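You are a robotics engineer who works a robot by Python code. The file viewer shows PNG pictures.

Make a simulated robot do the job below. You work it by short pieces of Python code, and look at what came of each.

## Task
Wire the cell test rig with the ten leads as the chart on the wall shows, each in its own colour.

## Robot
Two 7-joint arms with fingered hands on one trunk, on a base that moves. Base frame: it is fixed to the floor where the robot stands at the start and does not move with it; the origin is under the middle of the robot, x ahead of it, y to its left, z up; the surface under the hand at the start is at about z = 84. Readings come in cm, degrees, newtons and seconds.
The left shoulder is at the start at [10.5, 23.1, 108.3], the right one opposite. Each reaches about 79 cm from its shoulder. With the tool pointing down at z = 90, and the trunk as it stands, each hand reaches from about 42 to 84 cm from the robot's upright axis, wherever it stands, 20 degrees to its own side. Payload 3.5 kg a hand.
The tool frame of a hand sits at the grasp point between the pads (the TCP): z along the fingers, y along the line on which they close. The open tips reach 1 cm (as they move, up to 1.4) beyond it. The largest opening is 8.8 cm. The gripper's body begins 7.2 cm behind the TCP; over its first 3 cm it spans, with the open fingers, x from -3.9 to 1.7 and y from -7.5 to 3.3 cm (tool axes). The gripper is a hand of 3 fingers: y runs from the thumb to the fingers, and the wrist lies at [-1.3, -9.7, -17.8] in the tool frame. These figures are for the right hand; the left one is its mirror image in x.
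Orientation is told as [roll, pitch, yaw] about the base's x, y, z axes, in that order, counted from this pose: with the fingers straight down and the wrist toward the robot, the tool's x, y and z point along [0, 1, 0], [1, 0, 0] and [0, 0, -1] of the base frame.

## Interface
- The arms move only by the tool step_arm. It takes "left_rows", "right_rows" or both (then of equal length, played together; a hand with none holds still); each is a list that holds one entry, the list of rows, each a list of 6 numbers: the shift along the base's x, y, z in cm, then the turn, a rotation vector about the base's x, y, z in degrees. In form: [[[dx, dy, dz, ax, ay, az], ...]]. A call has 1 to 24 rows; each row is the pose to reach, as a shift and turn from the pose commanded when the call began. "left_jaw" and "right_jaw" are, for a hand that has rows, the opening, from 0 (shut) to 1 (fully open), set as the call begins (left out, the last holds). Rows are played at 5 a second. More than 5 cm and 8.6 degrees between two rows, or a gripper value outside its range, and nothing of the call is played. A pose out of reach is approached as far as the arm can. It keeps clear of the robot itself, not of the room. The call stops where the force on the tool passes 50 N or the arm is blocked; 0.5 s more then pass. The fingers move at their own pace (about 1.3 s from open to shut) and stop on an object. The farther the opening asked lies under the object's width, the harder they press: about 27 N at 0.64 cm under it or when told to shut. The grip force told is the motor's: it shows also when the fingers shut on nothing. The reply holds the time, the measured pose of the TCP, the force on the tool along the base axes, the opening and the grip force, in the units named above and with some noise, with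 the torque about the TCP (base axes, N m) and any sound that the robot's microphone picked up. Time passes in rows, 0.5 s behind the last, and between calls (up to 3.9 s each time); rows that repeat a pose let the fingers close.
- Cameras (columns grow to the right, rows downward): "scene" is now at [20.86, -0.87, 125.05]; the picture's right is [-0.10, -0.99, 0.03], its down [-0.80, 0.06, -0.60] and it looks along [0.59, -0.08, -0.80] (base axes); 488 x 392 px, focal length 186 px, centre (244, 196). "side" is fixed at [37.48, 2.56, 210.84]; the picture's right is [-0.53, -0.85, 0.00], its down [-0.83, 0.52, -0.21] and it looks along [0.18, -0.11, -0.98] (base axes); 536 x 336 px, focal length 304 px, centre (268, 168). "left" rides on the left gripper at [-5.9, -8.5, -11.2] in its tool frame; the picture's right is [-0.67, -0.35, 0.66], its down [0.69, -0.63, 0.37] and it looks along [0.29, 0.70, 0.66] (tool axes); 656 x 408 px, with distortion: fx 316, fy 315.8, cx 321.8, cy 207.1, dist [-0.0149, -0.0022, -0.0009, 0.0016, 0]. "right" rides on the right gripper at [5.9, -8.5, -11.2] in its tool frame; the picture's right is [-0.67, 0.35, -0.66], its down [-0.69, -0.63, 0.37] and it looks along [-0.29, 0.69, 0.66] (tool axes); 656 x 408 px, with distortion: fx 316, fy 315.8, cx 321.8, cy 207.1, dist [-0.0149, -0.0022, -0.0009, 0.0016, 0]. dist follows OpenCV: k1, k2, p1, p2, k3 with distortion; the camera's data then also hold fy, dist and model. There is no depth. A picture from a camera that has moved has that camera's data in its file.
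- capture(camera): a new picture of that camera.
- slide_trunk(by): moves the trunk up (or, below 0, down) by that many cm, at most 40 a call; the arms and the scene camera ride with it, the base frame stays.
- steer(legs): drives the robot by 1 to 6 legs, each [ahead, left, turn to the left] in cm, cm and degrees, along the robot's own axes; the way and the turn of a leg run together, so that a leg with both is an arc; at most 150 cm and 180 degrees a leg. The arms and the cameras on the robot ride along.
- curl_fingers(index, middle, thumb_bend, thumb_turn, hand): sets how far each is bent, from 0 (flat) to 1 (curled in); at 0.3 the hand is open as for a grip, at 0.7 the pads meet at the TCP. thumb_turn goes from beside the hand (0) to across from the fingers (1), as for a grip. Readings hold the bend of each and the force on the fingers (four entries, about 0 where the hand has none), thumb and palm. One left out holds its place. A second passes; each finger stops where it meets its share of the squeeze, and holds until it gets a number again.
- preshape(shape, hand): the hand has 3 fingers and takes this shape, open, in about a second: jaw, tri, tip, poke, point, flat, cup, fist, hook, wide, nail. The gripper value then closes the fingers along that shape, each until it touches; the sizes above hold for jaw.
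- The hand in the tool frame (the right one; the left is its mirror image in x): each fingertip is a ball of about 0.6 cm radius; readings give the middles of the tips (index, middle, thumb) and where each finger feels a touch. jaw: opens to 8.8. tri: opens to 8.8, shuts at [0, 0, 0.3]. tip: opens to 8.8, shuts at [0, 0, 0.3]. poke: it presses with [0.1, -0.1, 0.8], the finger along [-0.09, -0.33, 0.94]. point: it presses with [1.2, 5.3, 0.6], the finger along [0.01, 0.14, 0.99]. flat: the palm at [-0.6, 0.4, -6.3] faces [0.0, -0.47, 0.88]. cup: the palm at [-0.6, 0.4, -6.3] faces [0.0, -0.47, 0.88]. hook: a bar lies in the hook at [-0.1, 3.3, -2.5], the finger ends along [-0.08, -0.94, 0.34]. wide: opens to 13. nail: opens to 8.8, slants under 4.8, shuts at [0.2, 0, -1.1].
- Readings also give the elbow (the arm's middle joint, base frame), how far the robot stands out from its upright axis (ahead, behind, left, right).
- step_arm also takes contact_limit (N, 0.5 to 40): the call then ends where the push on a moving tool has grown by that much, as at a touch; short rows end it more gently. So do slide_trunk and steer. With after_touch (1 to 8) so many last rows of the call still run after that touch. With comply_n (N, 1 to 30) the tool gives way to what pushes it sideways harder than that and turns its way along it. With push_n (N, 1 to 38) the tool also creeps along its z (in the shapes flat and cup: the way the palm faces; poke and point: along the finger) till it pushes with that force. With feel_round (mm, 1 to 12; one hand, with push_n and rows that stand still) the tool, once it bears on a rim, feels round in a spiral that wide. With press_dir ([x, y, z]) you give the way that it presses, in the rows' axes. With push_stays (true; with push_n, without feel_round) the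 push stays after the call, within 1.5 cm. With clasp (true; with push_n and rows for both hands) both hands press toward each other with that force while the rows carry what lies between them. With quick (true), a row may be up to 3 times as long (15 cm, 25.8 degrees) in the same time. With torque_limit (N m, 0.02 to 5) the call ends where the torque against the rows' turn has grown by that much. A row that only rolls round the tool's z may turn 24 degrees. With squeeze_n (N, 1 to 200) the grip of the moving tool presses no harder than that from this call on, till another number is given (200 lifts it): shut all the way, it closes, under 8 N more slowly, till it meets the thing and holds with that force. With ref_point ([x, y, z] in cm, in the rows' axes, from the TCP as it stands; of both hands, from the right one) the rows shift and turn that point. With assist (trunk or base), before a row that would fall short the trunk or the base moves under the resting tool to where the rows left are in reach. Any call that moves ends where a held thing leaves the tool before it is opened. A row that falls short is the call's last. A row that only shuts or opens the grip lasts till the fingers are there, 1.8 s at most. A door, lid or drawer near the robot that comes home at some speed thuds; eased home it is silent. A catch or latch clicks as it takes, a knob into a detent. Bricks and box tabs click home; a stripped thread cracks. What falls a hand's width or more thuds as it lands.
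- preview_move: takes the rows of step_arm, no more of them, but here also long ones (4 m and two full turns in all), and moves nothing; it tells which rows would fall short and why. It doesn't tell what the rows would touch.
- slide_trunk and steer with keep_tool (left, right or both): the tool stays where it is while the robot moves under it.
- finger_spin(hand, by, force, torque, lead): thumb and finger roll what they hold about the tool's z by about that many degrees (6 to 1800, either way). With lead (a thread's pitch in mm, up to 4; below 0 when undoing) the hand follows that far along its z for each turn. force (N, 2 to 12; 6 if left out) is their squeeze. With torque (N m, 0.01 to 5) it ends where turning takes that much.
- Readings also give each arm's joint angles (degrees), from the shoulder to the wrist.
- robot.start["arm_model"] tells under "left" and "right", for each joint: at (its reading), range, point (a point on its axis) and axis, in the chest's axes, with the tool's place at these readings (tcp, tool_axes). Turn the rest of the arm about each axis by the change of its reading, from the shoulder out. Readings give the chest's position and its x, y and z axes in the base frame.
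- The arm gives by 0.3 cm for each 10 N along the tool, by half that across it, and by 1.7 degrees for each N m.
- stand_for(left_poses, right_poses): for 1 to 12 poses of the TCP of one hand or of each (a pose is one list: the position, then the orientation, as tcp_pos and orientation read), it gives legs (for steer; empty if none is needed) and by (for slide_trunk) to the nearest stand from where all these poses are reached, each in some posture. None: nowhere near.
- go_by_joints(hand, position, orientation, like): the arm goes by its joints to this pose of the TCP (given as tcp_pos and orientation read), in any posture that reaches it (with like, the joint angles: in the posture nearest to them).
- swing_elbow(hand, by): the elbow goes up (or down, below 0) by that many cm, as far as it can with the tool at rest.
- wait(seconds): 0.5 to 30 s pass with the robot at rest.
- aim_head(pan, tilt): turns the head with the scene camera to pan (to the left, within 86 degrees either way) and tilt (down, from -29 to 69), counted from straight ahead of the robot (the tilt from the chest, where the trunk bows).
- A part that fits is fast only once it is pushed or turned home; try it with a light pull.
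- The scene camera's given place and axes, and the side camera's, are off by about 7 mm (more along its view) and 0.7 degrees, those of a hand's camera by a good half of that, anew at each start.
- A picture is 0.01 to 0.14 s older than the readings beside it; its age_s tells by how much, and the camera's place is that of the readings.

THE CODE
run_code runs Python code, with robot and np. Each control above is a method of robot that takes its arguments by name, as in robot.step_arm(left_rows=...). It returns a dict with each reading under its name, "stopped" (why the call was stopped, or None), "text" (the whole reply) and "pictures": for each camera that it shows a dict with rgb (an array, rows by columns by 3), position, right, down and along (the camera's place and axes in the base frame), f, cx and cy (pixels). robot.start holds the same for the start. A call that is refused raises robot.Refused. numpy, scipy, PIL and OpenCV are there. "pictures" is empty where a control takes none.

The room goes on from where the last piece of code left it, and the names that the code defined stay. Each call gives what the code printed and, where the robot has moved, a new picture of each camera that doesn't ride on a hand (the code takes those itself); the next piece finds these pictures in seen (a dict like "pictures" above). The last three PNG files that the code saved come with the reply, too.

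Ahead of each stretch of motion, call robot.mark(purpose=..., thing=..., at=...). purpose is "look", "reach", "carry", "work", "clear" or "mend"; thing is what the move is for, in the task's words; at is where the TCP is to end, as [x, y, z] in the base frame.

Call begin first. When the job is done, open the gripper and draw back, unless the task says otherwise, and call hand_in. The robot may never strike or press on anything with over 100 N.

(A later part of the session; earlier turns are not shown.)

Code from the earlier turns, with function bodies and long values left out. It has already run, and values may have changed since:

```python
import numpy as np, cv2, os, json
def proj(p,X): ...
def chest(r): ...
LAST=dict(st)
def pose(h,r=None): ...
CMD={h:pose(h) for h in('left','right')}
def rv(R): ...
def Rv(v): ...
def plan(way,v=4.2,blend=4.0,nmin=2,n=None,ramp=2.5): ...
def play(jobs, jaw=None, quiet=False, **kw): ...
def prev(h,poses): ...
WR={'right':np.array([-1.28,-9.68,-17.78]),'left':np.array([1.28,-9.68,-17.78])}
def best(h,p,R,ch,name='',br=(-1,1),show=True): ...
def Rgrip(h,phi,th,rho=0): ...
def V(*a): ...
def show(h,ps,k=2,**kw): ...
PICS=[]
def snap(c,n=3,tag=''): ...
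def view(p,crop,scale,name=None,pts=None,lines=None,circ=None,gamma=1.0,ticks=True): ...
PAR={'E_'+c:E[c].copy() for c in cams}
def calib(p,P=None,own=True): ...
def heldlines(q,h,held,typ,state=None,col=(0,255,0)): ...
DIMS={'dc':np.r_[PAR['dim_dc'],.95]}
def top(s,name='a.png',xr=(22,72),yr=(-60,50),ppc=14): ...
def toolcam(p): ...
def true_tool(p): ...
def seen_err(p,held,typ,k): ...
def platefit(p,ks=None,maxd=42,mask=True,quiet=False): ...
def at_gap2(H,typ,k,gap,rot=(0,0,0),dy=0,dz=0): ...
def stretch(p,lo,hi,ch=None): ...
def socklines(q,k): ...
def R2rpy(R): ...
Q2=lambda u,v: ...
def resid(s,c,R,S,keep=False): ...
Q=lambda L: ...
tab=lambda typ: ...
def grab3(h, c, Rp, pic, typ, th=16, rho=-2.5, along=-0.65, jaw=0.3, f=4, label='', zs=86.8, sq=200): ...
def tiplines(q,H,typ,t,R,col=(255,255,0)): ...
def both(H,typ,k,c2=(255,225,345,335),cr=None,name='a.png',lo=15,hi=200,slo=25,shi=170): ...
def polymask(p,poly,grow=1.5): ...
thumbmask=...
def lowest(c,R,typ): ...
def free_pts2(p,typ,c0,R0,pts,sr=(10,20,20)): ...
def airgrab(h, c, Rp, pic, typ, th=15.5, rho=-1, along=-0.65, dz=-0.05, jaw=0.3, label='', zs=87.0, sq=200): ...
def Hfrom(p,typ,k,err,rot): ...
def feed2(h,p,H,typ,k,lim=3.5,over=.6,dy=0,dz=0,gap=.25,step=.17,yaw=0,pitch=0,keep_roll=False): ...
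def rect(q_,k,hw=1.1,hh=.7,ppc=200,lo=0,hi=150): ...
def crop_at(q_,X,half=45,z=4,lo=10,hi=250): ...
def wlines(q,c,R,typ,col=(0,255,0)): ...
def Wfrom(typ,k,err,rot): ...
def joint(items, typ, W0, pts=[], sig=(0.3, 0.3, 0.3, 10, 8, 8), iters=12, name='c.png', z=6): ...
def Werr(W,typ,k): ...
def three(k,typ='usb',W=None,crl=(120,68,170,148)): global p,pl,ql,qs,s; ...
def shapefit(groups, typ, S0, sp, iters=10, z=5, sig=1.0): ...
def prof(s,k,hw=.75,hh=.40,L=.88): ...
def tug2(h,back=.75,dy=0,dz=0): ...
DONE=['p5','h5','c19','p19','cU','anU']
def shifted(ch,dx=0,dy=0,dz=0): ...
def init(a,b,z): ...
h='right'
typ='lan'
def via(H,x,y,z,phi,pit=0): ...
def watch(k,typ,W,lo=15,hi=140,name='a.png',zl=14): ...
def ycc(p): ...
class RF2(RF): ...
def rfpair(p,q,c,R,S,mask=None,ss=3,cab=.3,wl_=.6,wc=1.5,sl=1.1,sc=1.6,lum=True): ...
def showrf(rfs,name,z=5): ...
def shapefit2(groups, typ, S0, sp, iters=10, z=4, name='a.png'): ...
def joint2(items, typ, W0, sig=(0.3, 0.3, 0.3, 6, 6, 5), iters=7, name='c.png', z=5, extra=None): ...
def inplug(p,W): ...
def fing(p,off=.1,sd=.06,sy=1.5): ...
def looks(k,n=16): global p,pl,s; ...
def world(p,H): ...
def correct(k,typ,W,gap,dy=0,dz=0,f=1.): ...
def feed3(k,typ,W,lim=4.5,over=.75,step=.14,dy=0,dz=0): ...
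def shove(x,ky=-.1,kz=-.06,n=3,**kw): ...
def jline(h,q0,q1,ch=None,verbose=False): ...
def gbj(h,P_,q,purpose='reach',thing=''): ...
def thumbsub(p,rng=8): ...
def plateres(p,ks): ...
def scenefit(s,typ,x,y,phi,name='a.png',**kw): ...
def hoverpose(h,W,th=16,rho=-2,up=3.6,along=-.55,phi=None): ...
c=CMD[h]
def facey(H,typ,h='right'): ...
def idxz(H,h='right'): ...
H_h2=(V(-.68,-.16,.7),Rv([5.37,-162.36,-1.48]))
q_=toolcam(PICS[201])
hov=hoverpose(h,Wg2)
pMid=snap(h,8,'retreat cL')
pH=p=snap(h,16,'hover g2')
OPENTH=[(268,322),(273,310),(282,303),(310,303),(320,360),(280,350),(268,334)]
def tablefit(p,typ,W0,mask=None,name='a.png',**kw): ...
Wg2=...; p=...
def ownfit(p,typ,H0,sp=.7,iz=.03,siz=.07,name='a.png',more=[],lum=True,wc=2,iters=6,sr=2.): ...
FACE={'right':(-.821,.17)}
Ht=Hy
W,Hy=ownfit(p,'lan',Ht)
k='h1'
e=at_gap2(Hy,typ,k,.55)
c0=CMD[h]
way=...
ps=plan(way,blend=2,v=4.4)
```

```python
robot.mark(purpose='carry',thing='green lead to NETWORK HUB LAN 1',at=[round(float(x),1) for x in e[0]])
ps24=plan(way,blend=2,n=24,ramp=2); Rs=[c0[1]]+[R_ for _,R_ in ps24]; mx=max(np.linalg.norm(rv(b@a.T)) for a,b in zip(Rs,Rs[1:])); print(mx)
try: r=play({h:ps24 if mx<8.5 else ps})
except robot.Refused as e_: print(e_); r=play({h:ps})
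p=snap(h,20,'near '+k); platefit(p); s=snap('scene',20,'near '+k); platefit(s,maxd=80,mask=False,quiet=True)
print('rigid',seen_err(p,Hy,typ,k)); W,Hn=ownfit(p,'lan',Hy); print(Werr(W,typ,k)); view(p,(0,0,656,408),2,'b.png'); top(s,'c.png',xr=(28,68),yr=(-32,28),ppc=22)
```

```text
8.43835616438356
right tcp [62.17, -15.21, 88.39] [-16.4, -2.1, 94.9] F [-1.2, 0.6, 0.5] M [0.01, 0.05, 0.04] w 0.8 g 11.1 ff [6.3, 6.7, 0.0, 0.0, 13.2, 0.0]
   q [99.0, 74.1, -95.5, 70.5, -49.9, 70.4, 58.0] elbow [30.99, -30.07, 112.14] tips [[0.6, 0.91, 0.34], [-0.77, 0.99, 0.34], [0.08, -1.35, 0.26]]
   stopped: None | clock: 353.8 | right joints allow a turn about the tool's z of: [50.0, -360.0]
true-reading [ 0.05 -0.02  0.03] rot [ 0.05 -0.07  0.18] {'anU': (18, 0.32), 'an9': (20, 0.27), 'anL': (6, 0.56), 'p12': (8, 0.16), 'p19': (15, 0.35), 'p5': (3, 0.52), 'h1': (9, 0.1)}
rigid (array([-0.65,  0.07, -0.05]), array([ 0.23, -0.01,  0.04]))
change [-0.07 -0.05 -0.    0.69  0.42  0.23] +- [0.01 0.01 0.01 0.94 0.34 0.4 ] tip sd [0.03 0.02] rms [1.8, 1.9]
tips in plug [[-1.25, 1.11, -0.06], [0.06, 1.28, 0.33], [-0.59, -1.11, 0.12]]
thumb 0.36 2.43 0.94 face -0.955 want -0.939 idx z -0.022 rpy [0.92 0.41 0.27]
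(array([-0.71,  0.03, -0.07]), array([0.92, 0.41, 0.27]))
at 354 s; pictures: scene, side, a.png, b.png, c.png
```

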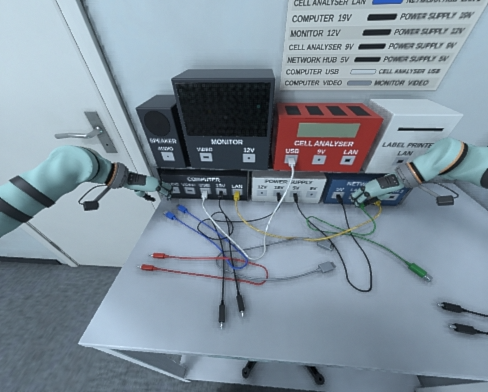

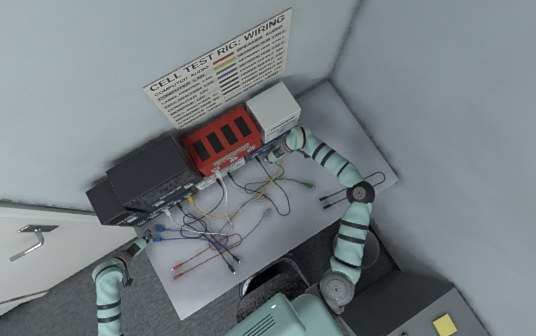

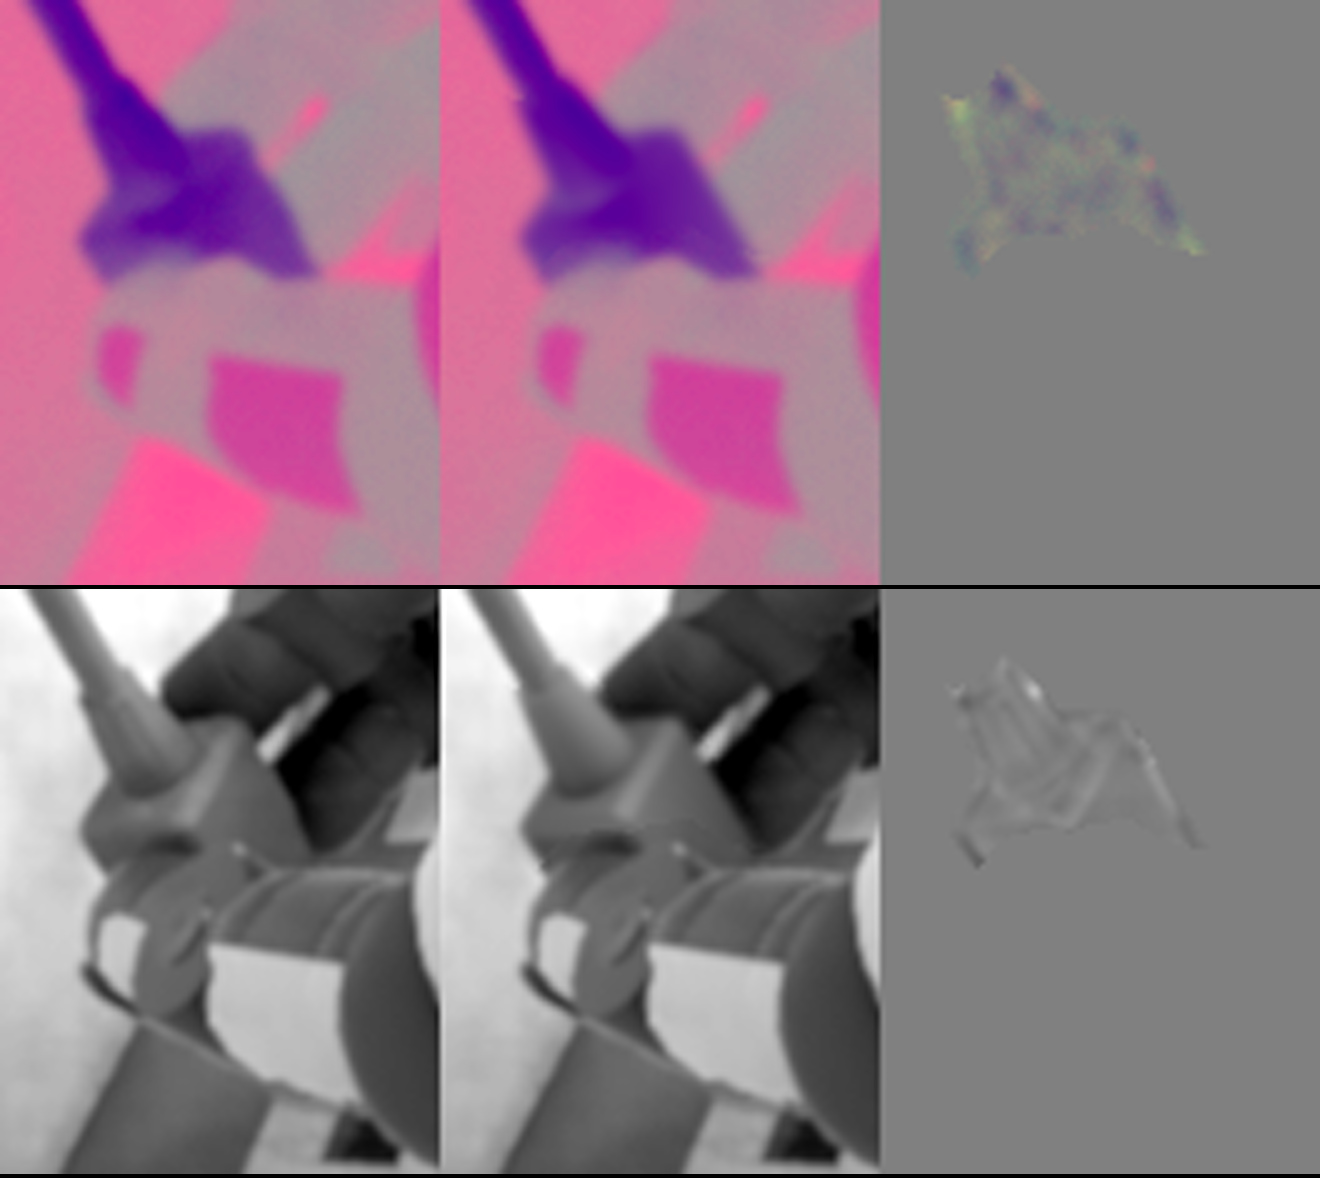

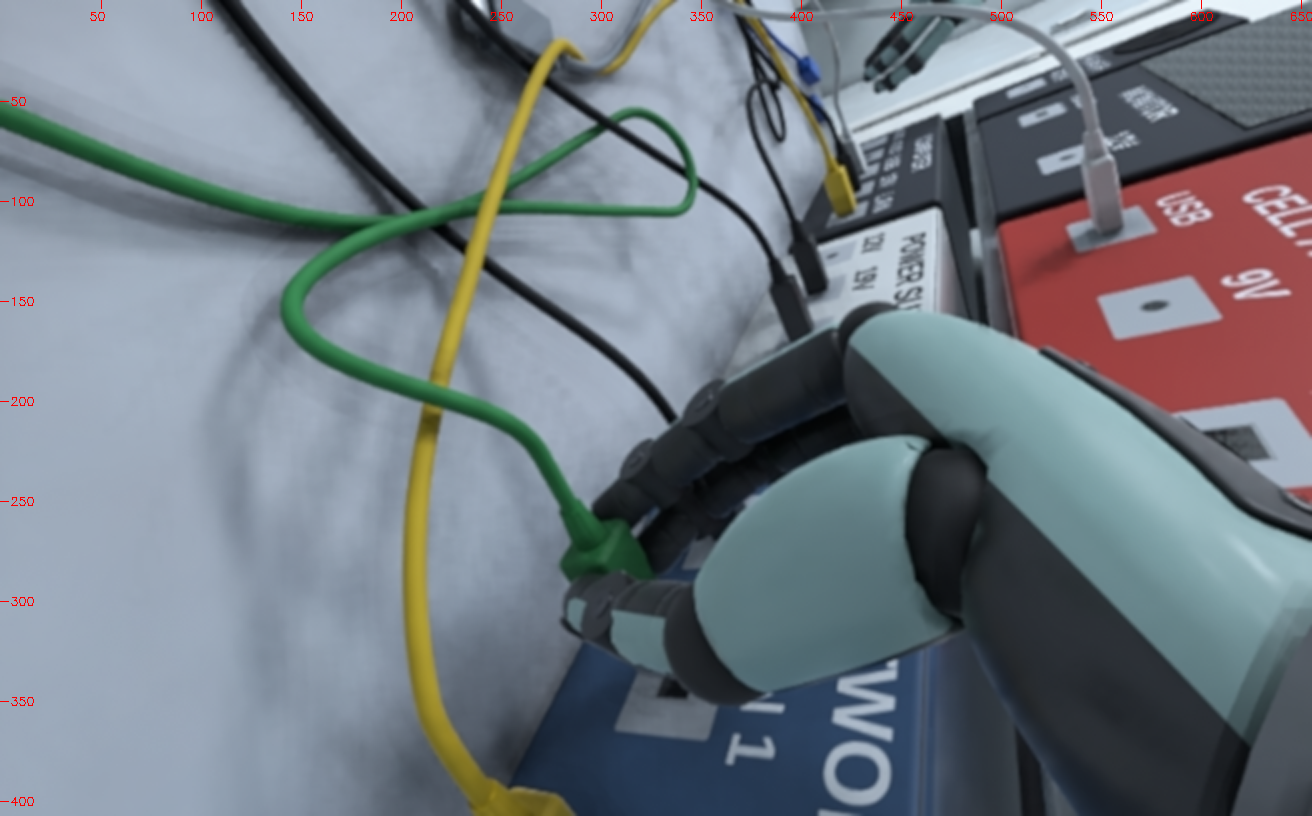

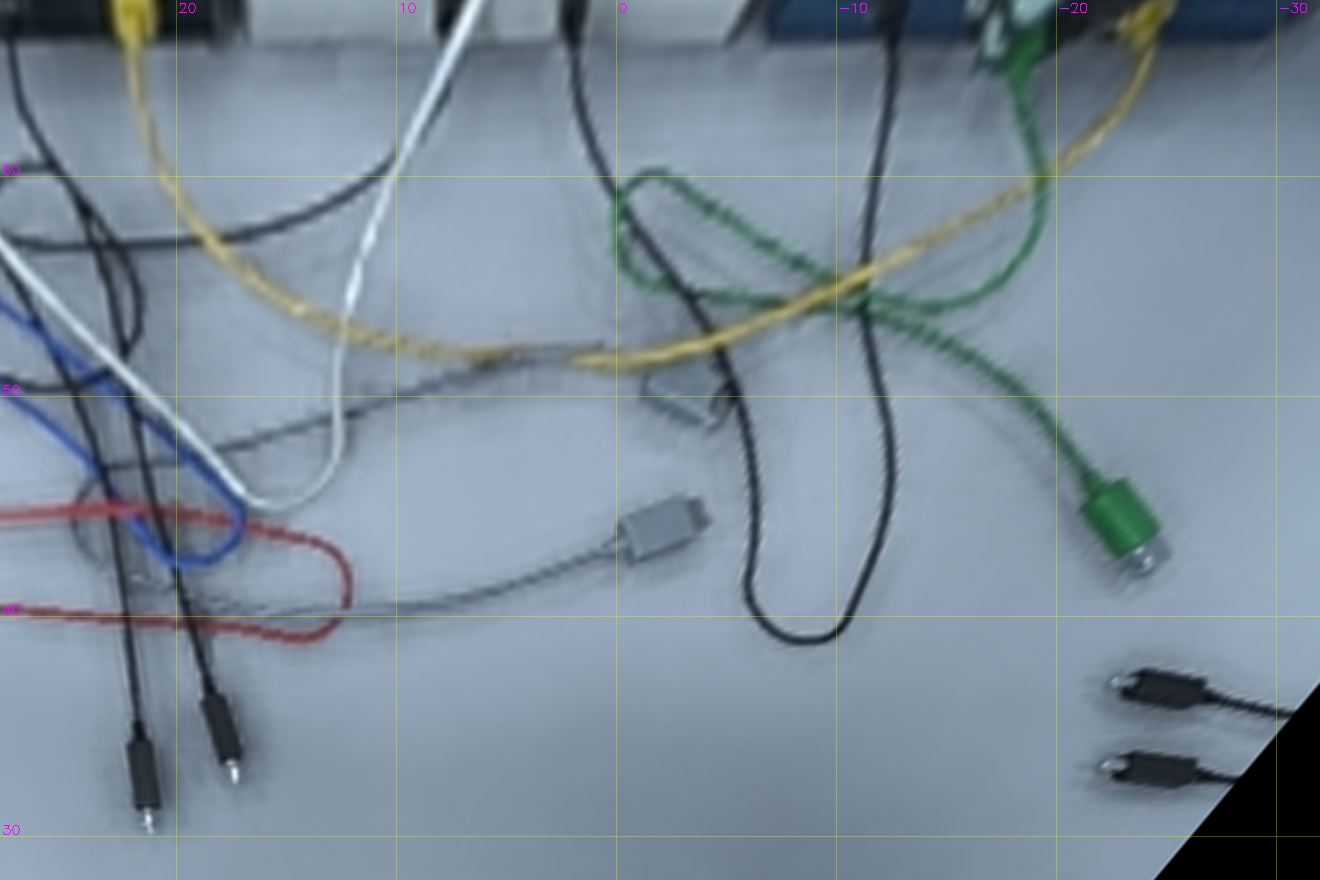

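```python
def insert(k,typ,W,dmin=.3,extra=.42,lim=4.5,over=.75):
    global p,Hy
    Hy=correct(k,typ,W,.2); p=snap(h,14,'near '+k); platefit(p,quiet=True); W=world(p,Hy); e0,w0=Werr(W,typ,k); print('before feed',e0,w0,thumbsub(p))
    if abs(e0[1:]).max()>.2 or e0[0]>-.03: print('!! off'); return None
    x0=pose(h)[0][0]; r=feed3(k,typ,W,lim=lim,over=over); p=snap(h,8,'fed '+k); platefit(p,quiet=True); e1=seen_err(p,Hy,typ,k)[0]; print('seen',e1,thumbsub(p))
    if e1[0]>dmin:
        r=shove(DIMS[typ][3]-e1[0]+extra); p=snap(h,8,'home '+k); platefit(p,quiet=True); print('seen',seen_err(p,Hy,typ,k))
    return r
r=insert(k,typ,(W[0]+V(.015,.016,-.02),W[1])); view(stretch(p,10,170),(255,225,365,375),6,'a.png',lines=socklines(calib(p),k))
```

```text
tips in plug [[-1.26, 1.09, -0.04], [0.04, 1.27, 0.35], [-0.61, -1.13, 0.14]]
before feed [-0.18 -0.02  0.02] [-0.06  0.05 -0.15] (array([0.35, 2.36]), np.float64(0.94))
right tcp [63.32, -15.24, 88.43] [-16.7, -1.1, 94.4] F [0.3, 0.2, -0.2] M [0.02, -0.04, 0.01] w 0.75 g 15.9 ff [8.3, 8.3, 0.0, 0.0, 16.4, 0.0]
   q [99.4, 72.2, -95.6, 67.7, -50.8, 70.9, 58.1] elbow [31.99, -29.58, 111.82] tips [[0.35, 0.86, 0.33], [-0.84, 0.8, 0.3], [0.04, -1.29, 0.29]]
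   stopped: stopped in row 6 (right hand): the force on the tool changed by as much as was asked; the commanded pose now lies on the row's line, as far along as the tool got | clock: 356.6 | right joints allow a turn about the tool's z of: [50.0, -360.0] | stopped in row 6 (right hand): the force on the tool changed by as much as was asked; the commanded pose now lies on the row's line, as far along as the tool got
depth 0.31 moved [ 0.49  0.17 -0.06] F [0.3, 0.2, -0.2] []
seen [0.4  0.02 0.03] (array([0.19, 1.23]), np.float64(0.95))
right tcp [64.02, -15.19, 88.59] [-16.4, -1.2, 94.6] F [-12.6, 2.4, 1.6] M [0.0, 0.1, 0.09] w 0.57 g 27.2 ff [16.1, 12.4, 0.1, 0.1, 27.2, 0.0]
   q [99.2, 69.6, -95.5, 63.1, -50.9, 73.6, 56.2] elbow [32.85, -28.92, 111.59] tips [[0.58, 0.96, 0.39], [-1.28, 0.84, 0.32], [0.33, -1.05, 0.23]]
   stopped: None | clock: 357.6 | right joints allow a turn about the tool's z of: [50.0, -360.0]
moved [0.7  0.05 0.16] F [-12.6, 2.4, 1.6] []
seen (array([1.04, 0.05, 0.09]), array([-0.11,  0.27, -0.02]))
at 358 s; pictures: scene, side, a.png
```

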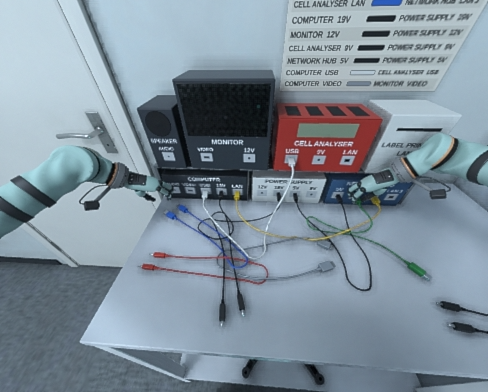

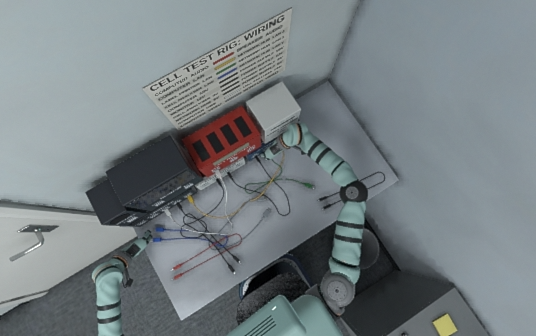

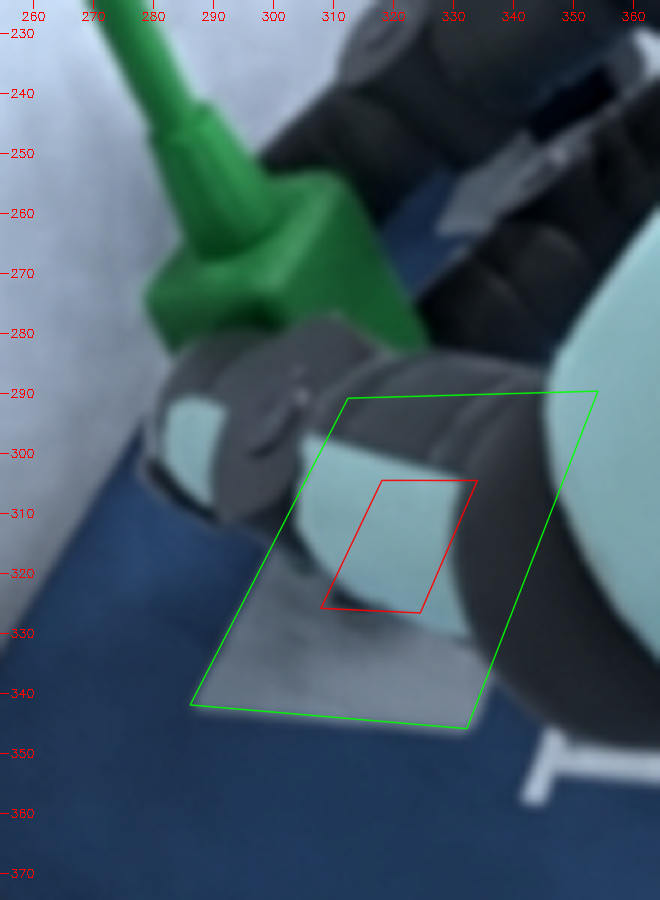

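```python
def depthfit(p,typ,k,d0,name='a.png',**kw):
    W=joint2([(p,thumbmask(p),dict(dict(sl=1.0,wl_=.4,wc=2),**kw))],typ,Wfrom(typ,k,(d0,0,0),(0,0,0)),sig=(.5,.02,.02,1.5,1.5,1.5),name=name,iters=6); print(Werr(W,typ,k)); inplug(p,W); return W
W=depthfit(p,typ,k,.75); print(LAST[h+'_touch'])
W_=depthfit(PICS[194],typ,'h2',1.05,name='b.png')
```

```text
change [ 0.01  0.11  0.12 -0.11  2.01 -2.56] +- [0.01 0.01 0.01 0.79 0.54 0.52] tip sd [0.03 0.03] rms [1.7, 1.4]
(array([ 0.75, -0.01,  0.03]), array([-0.11,  2.01, -2.56]))
tips in plug [[-0.99, 1.05, -0.13], [0.75, 1.13, 0.52], [-0.56, -0.93, 0.06]]
[[0.56, 0.89, 0.47], [-1.25, 0.54, 0.28], [0.19, -0.83, 0.19]]
change [0.03 0.   0.   2.08 0.27 3.36] +- [0.01 0.01 0.01 0.45 0.46 0.38] tip sd [0.02 0.02] rms [3.5, 2.0]
(array([ 1.08,  0.16, -0.01]), array([2.08, 0.27, 3.36]))
tips in plug [[-1.06, 1.01, 0.03], [0.13, 1.09, 0.38], [-0.74, -1.08, 0.29]]
at 358 s; pictures: a.png, b.png
```

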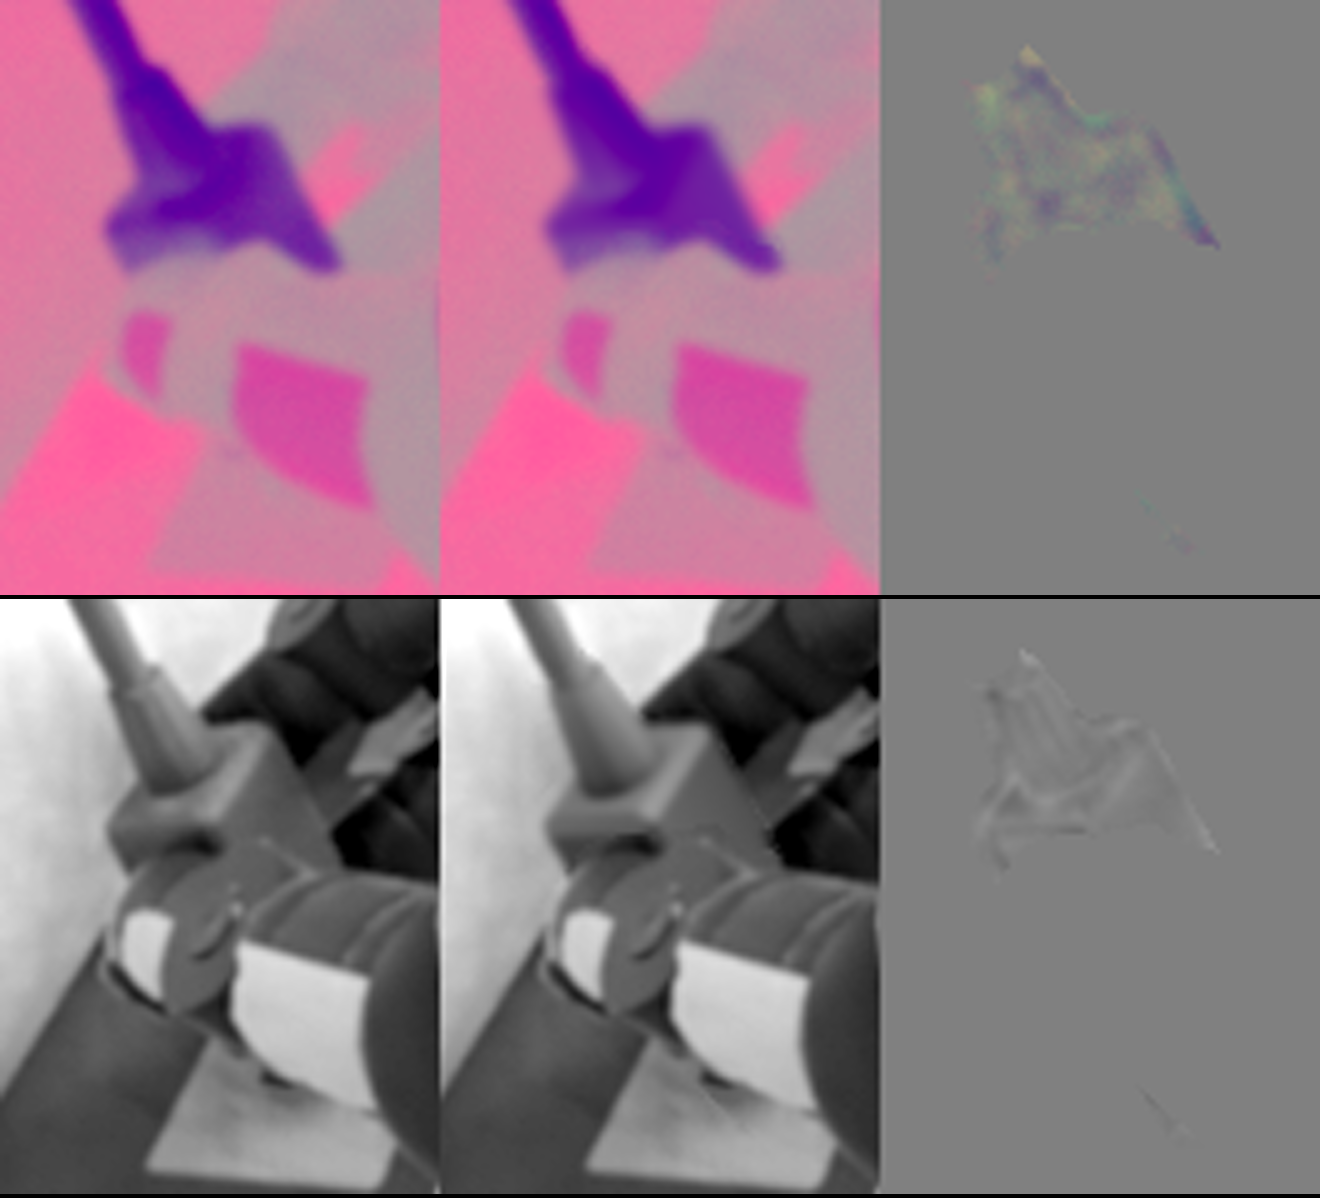

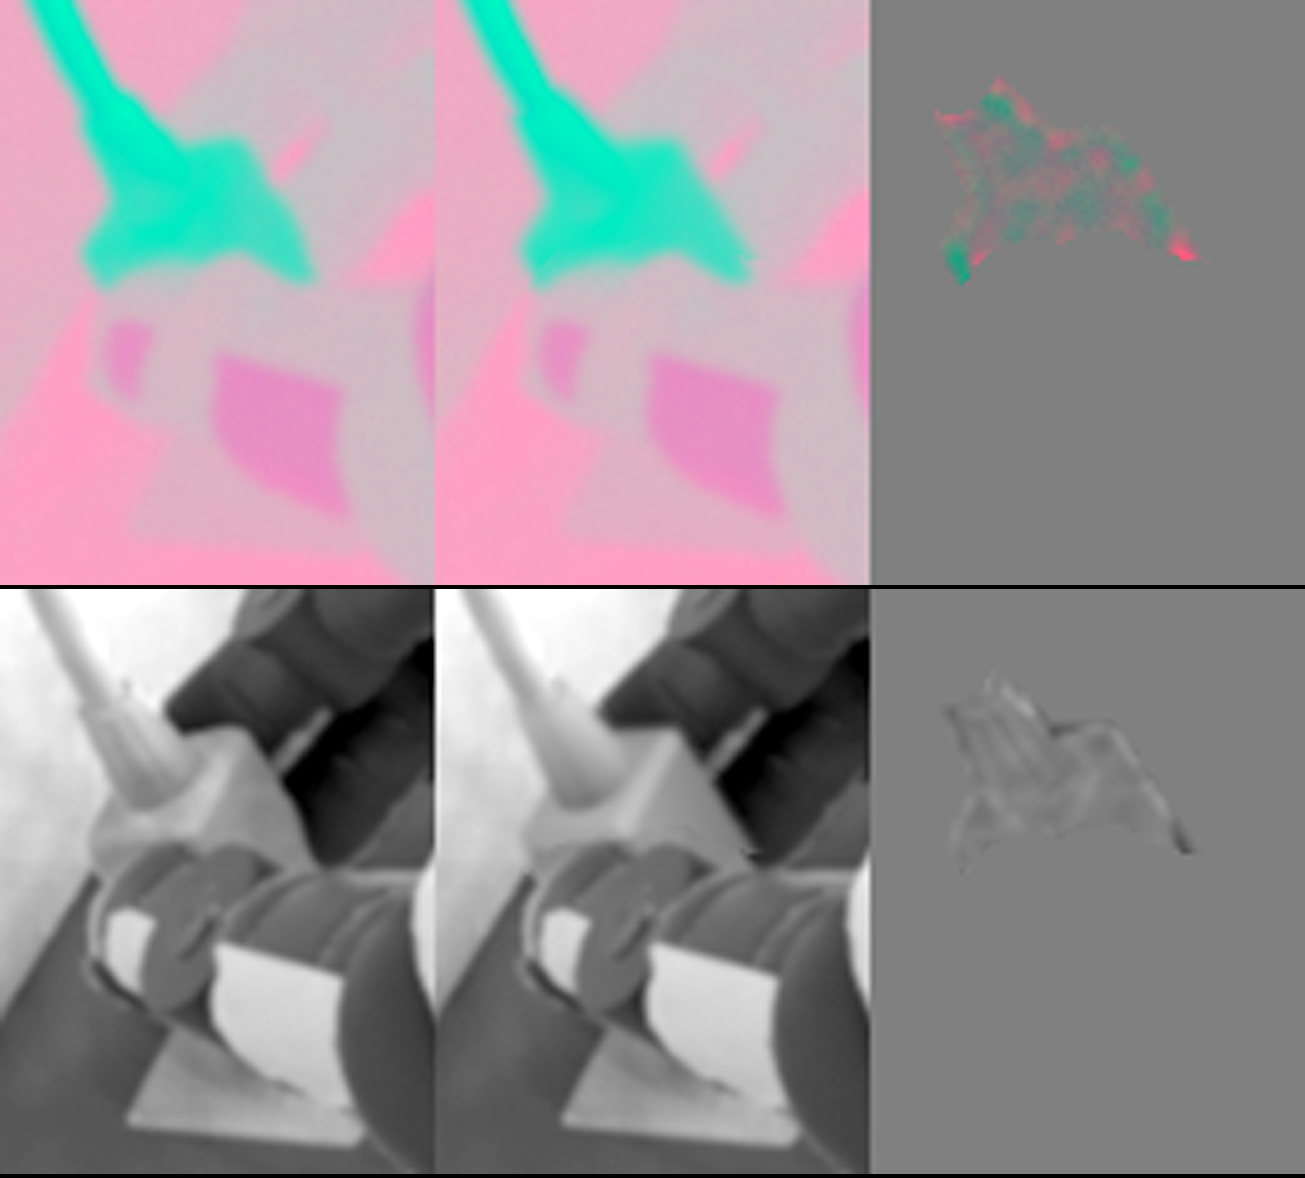

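```python
r=shove(.55,ky=-.3,kz=-.35,n=2); p=snap(h,10,'home h1'); platefit(p,quiet=True); W=depthfit(p,typ,k,1.05)
```

```text
right tcp [64.59, -15.42, 88.54] [-16.3, -1.2, 94.6] F [-14.7, 0.7, 4.6] M [0.03, 0.01, 0.04] w 0.62 g 27.5 ff [15.0, 15.7, 0.1, 0.0, 29.2, 0.0]
   q [98.9, 68.4, -95.4, 60.5, -50.8, 74.8, 54.8] elbow [33.2, -28.46, 111.2] tips [[0.68, 0.97, 0.4], [-0.78, 0.87, 0.32], [0.32, -1.13, 0.21]]
   stopped: None | clock: 358.4 | right joints allow a turn about the tool's z of: [60.0, -50.0] | heard: snap
moved [ 0.57 -0.23 -0.05] F [-14.7, 0.7, 4.6] ['heard: snap']
change [-0.03  0.01  0.04  0.1   1.28  2.44] +- [0.01 0.01 0.01 0.71 0.5  0.45] tip sd [0.03 0.03] rms [1.7, 1.7]
(array([ 1.01,  0.12, -0.02]), array([0.1 , 1.28, 2.44]))
tips in plug [[-0.75, 1.06, -0.11], [0.62, 1.0, 0.41], [-0.39, -1.03, 0.15]]
at 358 s; pictures: scene, side, a.png
```

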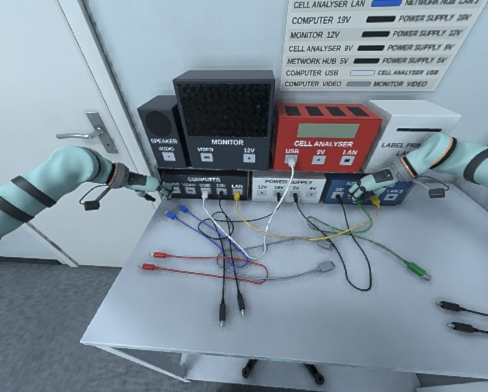

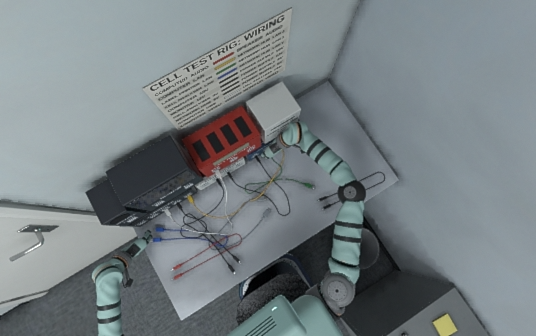

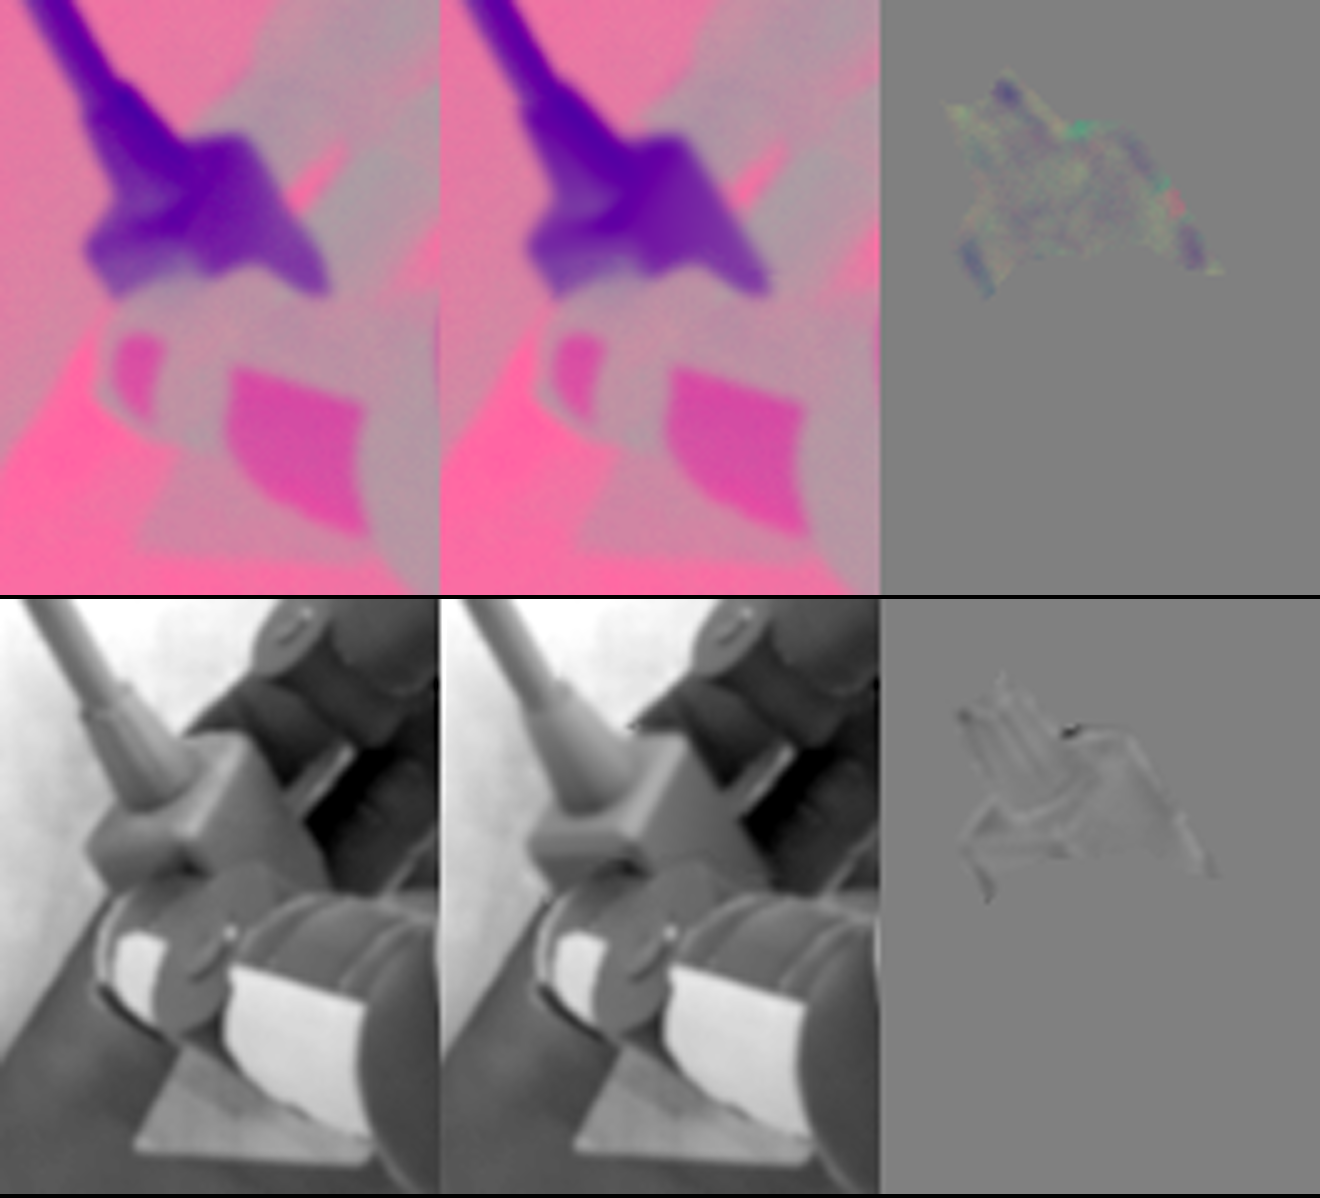

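```python
robot.mark(purpose='work',thing='light pull on the green plug in LAN 1',at=[round(float(x),1) for x in CMD[h][0]-V(.5,0,0)])
r=tug2(h,.8,.12,.2); DONE.append('h1')
s=snap('scene',24,'after h1'); platefit(s,maxd=80,mask=False,quiet=True); view(s,(395,250,445,295),16,'b.png')
Wg1=joint2([(s,None,dict(sc=1.2,sl=.7,ss=4,wc=2,wl_=.3))],'lan',(V(44.2,-22.8,84.81),Rv([0,0,-145])),sig=(.6,.6,.1,15,5,10),name='a.png',iters=9); print(Wg1[0],R2rpy(Wg1[1]))
ch=chest(LAST); best(h,*hoverpose(h,Wg1,up=0),ch,'g1'); best(h,*at_gap2(Hy,'lan','prL',-1.1),ch,'prL');
```

```text
pull [-1.5, 0.8, 3.8] moved -0.27 []
change [-0.17 -0.18  0.03 14.16 -3.12 -0.76] +- [0.03 0.08 0.08 3.66 1.75 1.67] tip sd [0.12 0.12] rms [1.9, 2.2]
[ 44.24 -22.56  84.84] [  14.19   -2.99 -146.14]
g1 r | m17 [124, 80, -127, 125, 101, -106, 155] el[28, -31, 119] J7 152..169 | m18 [124, 80, -127, 125, -146, 106, -92] el[28, -31, 119] J7 -147..-81
prL r | m25 [84, 56, -12, 43, 139, -137, -41] el[36, -26, 107] J7 -89..-27 | m42 [106, 70, -87, 44, -69, 105, 45] el[33, -28, 115] J7 -25..46
at 359 s; pictures: scene, side, b.png, a.png
```

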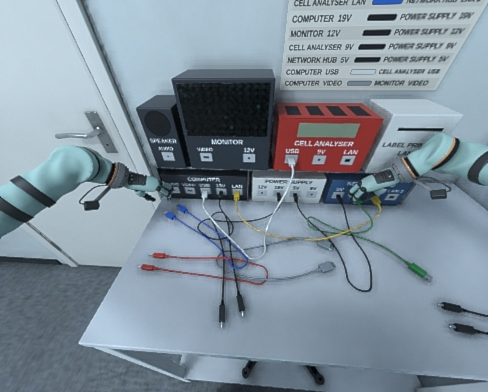

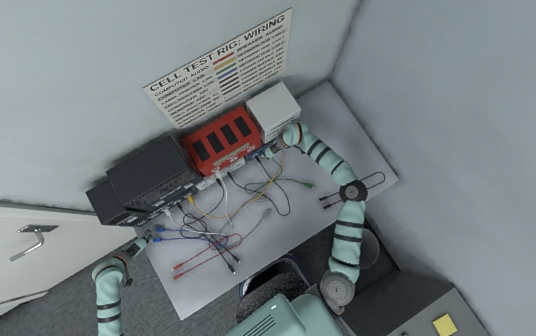

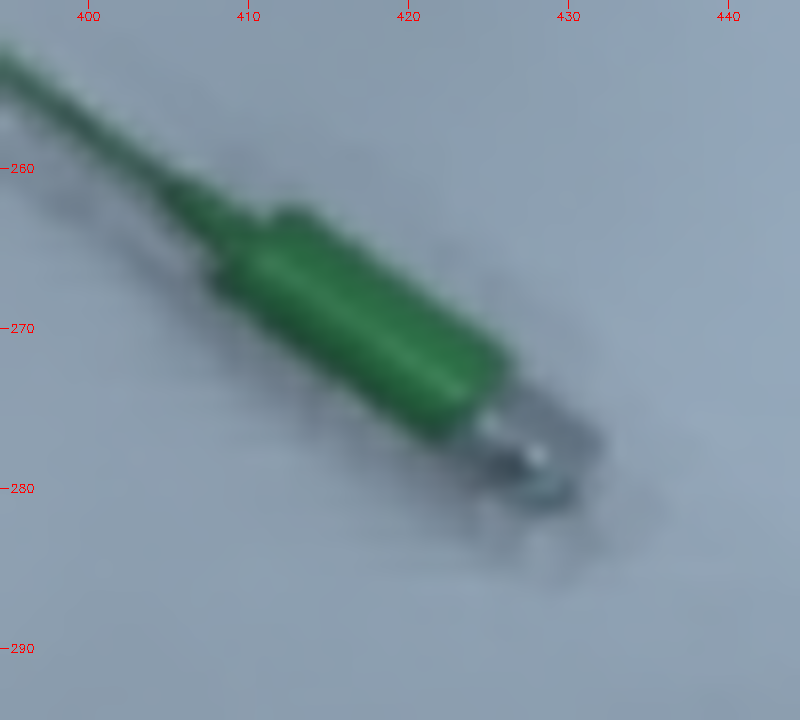

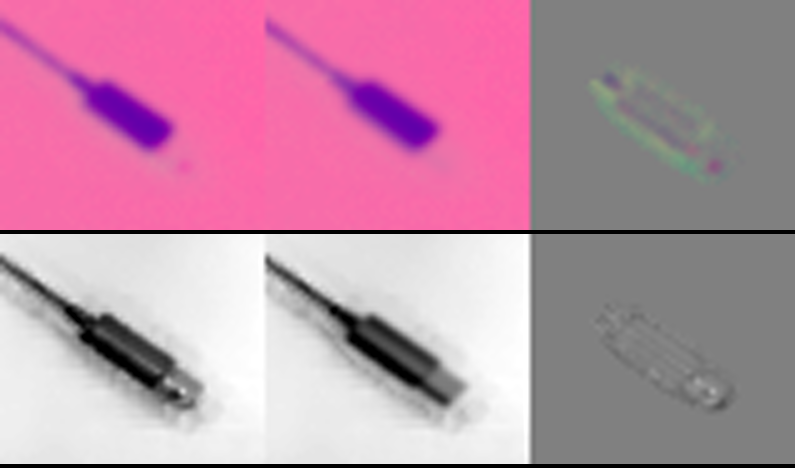

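```python
r=tug2(h,.25,0,.12)
if r[h+'_wrist_force'][0]>0:
    Wg1=(V(44.24,-22.56,84.81),Rv([0,0,214])); hov=hoverpose(h,Wg1,up=3.8); c=CMD[h]
    ps=[c,c]+plan([c,(c[0]+V(-1.8,0,3.5),c[1]),(V(55,-16.5,94),Rgrip(h,40,16,-2)),(V(48,-19,94),Rgrip(h,120,16,-2)),(hov[0]+V(.5,.5,2.5),Rgrip(h,195,16,-2)),hov],blend=2.5,v=4.4); show(h,ps,4); rr=prev(h,ps)
```

```text
pull [4.1, 0.0, -0.2] moved -0.02 []
[ 63.6 -15.4  89.3] [ 90.  71. -77.  66. -65.  78.  62.] 0.0 el [ 32. -30. 109.] wr [ 60. -26. 106.]
[ 57.2 -16.2  93.4] [ 92.  76. -76.  70. -72. 103.  36.] 0.0 el [ 30. -31. 111.] wr [ 59. -27. 111.]
[ 53.1 -17.2  94. ] [104.  73. -94.  66. -82. 130.  -8.] 0.0 el [ 32. -29. 114.] wr [ 60. -25. 111.]
[ 50.3 -18.2  94. ] [ 117.   68. -116.   69.  -95.  143.  -49.] 0.0 el [ 33. -26. 117.] wr [ 61. -21. 111.]
[ 47.8 -19.2  93.8] [ 126.   67. -124.   82. -106.  141.  -71.] 0.0 el [ 33. -25. 120.] wr [ 58. -16. 111.]
[ 46.6 -20.4  92.7] [ 129.   69. -125.   97. -119.  132.  -84.] 0.0 el [ 31. -26. 121.] wr [ 54. -12. 110.]
[ 45.4 -21.6  91.6] [ 130.   77. -123.  115. -135.  123.  -95.] 0.0 el [ 29. -29. 121.] wr [ 47. -11. 109.]
[ 44.8 -22.3  89. ] [ 124.   85. -119.  127. -148.  115. -103.] 0.0 el [ 26. -32. 119.] wr [ 42. -12. 106.]
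31 rows; max step 2.56 8.19 8.19
every row is in reach
right fingertips at the last pose, as now bent (base frame): [[45.7, -22.8, 88.5], [44.6, -23.5, 89.0], [44.2, -21.3, 88.8]]
at 360 s; pictures: scene, side
```

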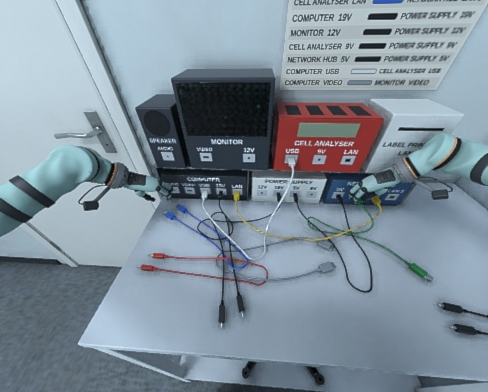

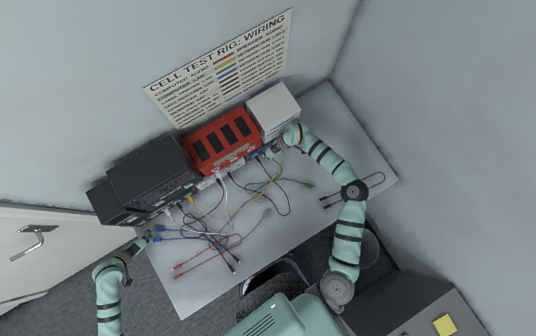

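```python
way=[c,(c[0]+V(-1.8,0,3.5),c[1]),(V(53,-16.5,94),Rgrip(h,25,16,-2)),(V(46,-19,94),Rgrip(h,95,16,-2)),(hov[0]+V(0,.5,2.5),Rgrip(h,185,16,-2)),hov]
ps=[c,c]+plan(way,blend=2.5,v=4.45); print(max((P_+R_@WR[h])[0] for P_,R_ in ps[4:]),len(ps))
robot.mark(purpose='clear',thing='let go of the green plug in LAN 1',at=[round(float(x),1) for x in ps[7][0]])
r=play({h:ps[:8]},jaw={h:.36},quiet=True)
robot.mark(purpose='reach',thing='green lead, other plug',at=[44.8,-22.3,85.2])
r=play({h:ps[8:]}); pH=p=snap(h,16,'hover g1')
view(stretch(p,10,220),(170,195,350,375),6,'b.png',lines=wlines(calib(p),*Wg1,'lan')); view(p,(0,0,656,408),2,'c.png')
```

```text
57.150281632232335 31
right tcp [44.82, -22.29, 89.11] [-16.0, -1.7, -55.6] F [-0.1, 0.3, 0.2] M [0.0, 0.0, 0.0] w 3.12 g 0.0 ff [0.0, 0.1, 0.0, 0.1, 0.0, 0.0]
   q [133.3, 82.3, -131.1, 126.5, -142.3, 107.2, -97.6] elbow [25.71, -31.07, 121.25] tips [[0.42, 2.18, 0.28], [-0.92, 2.23, 0.3], [0.07, -2.29, 0.29]]
   stopped: None | clock: 367.7 | right joints allow a turn about the tool's z of: [270.0, -70.0]
at 368 s; pictures: scene, side, b.png, c.png
```

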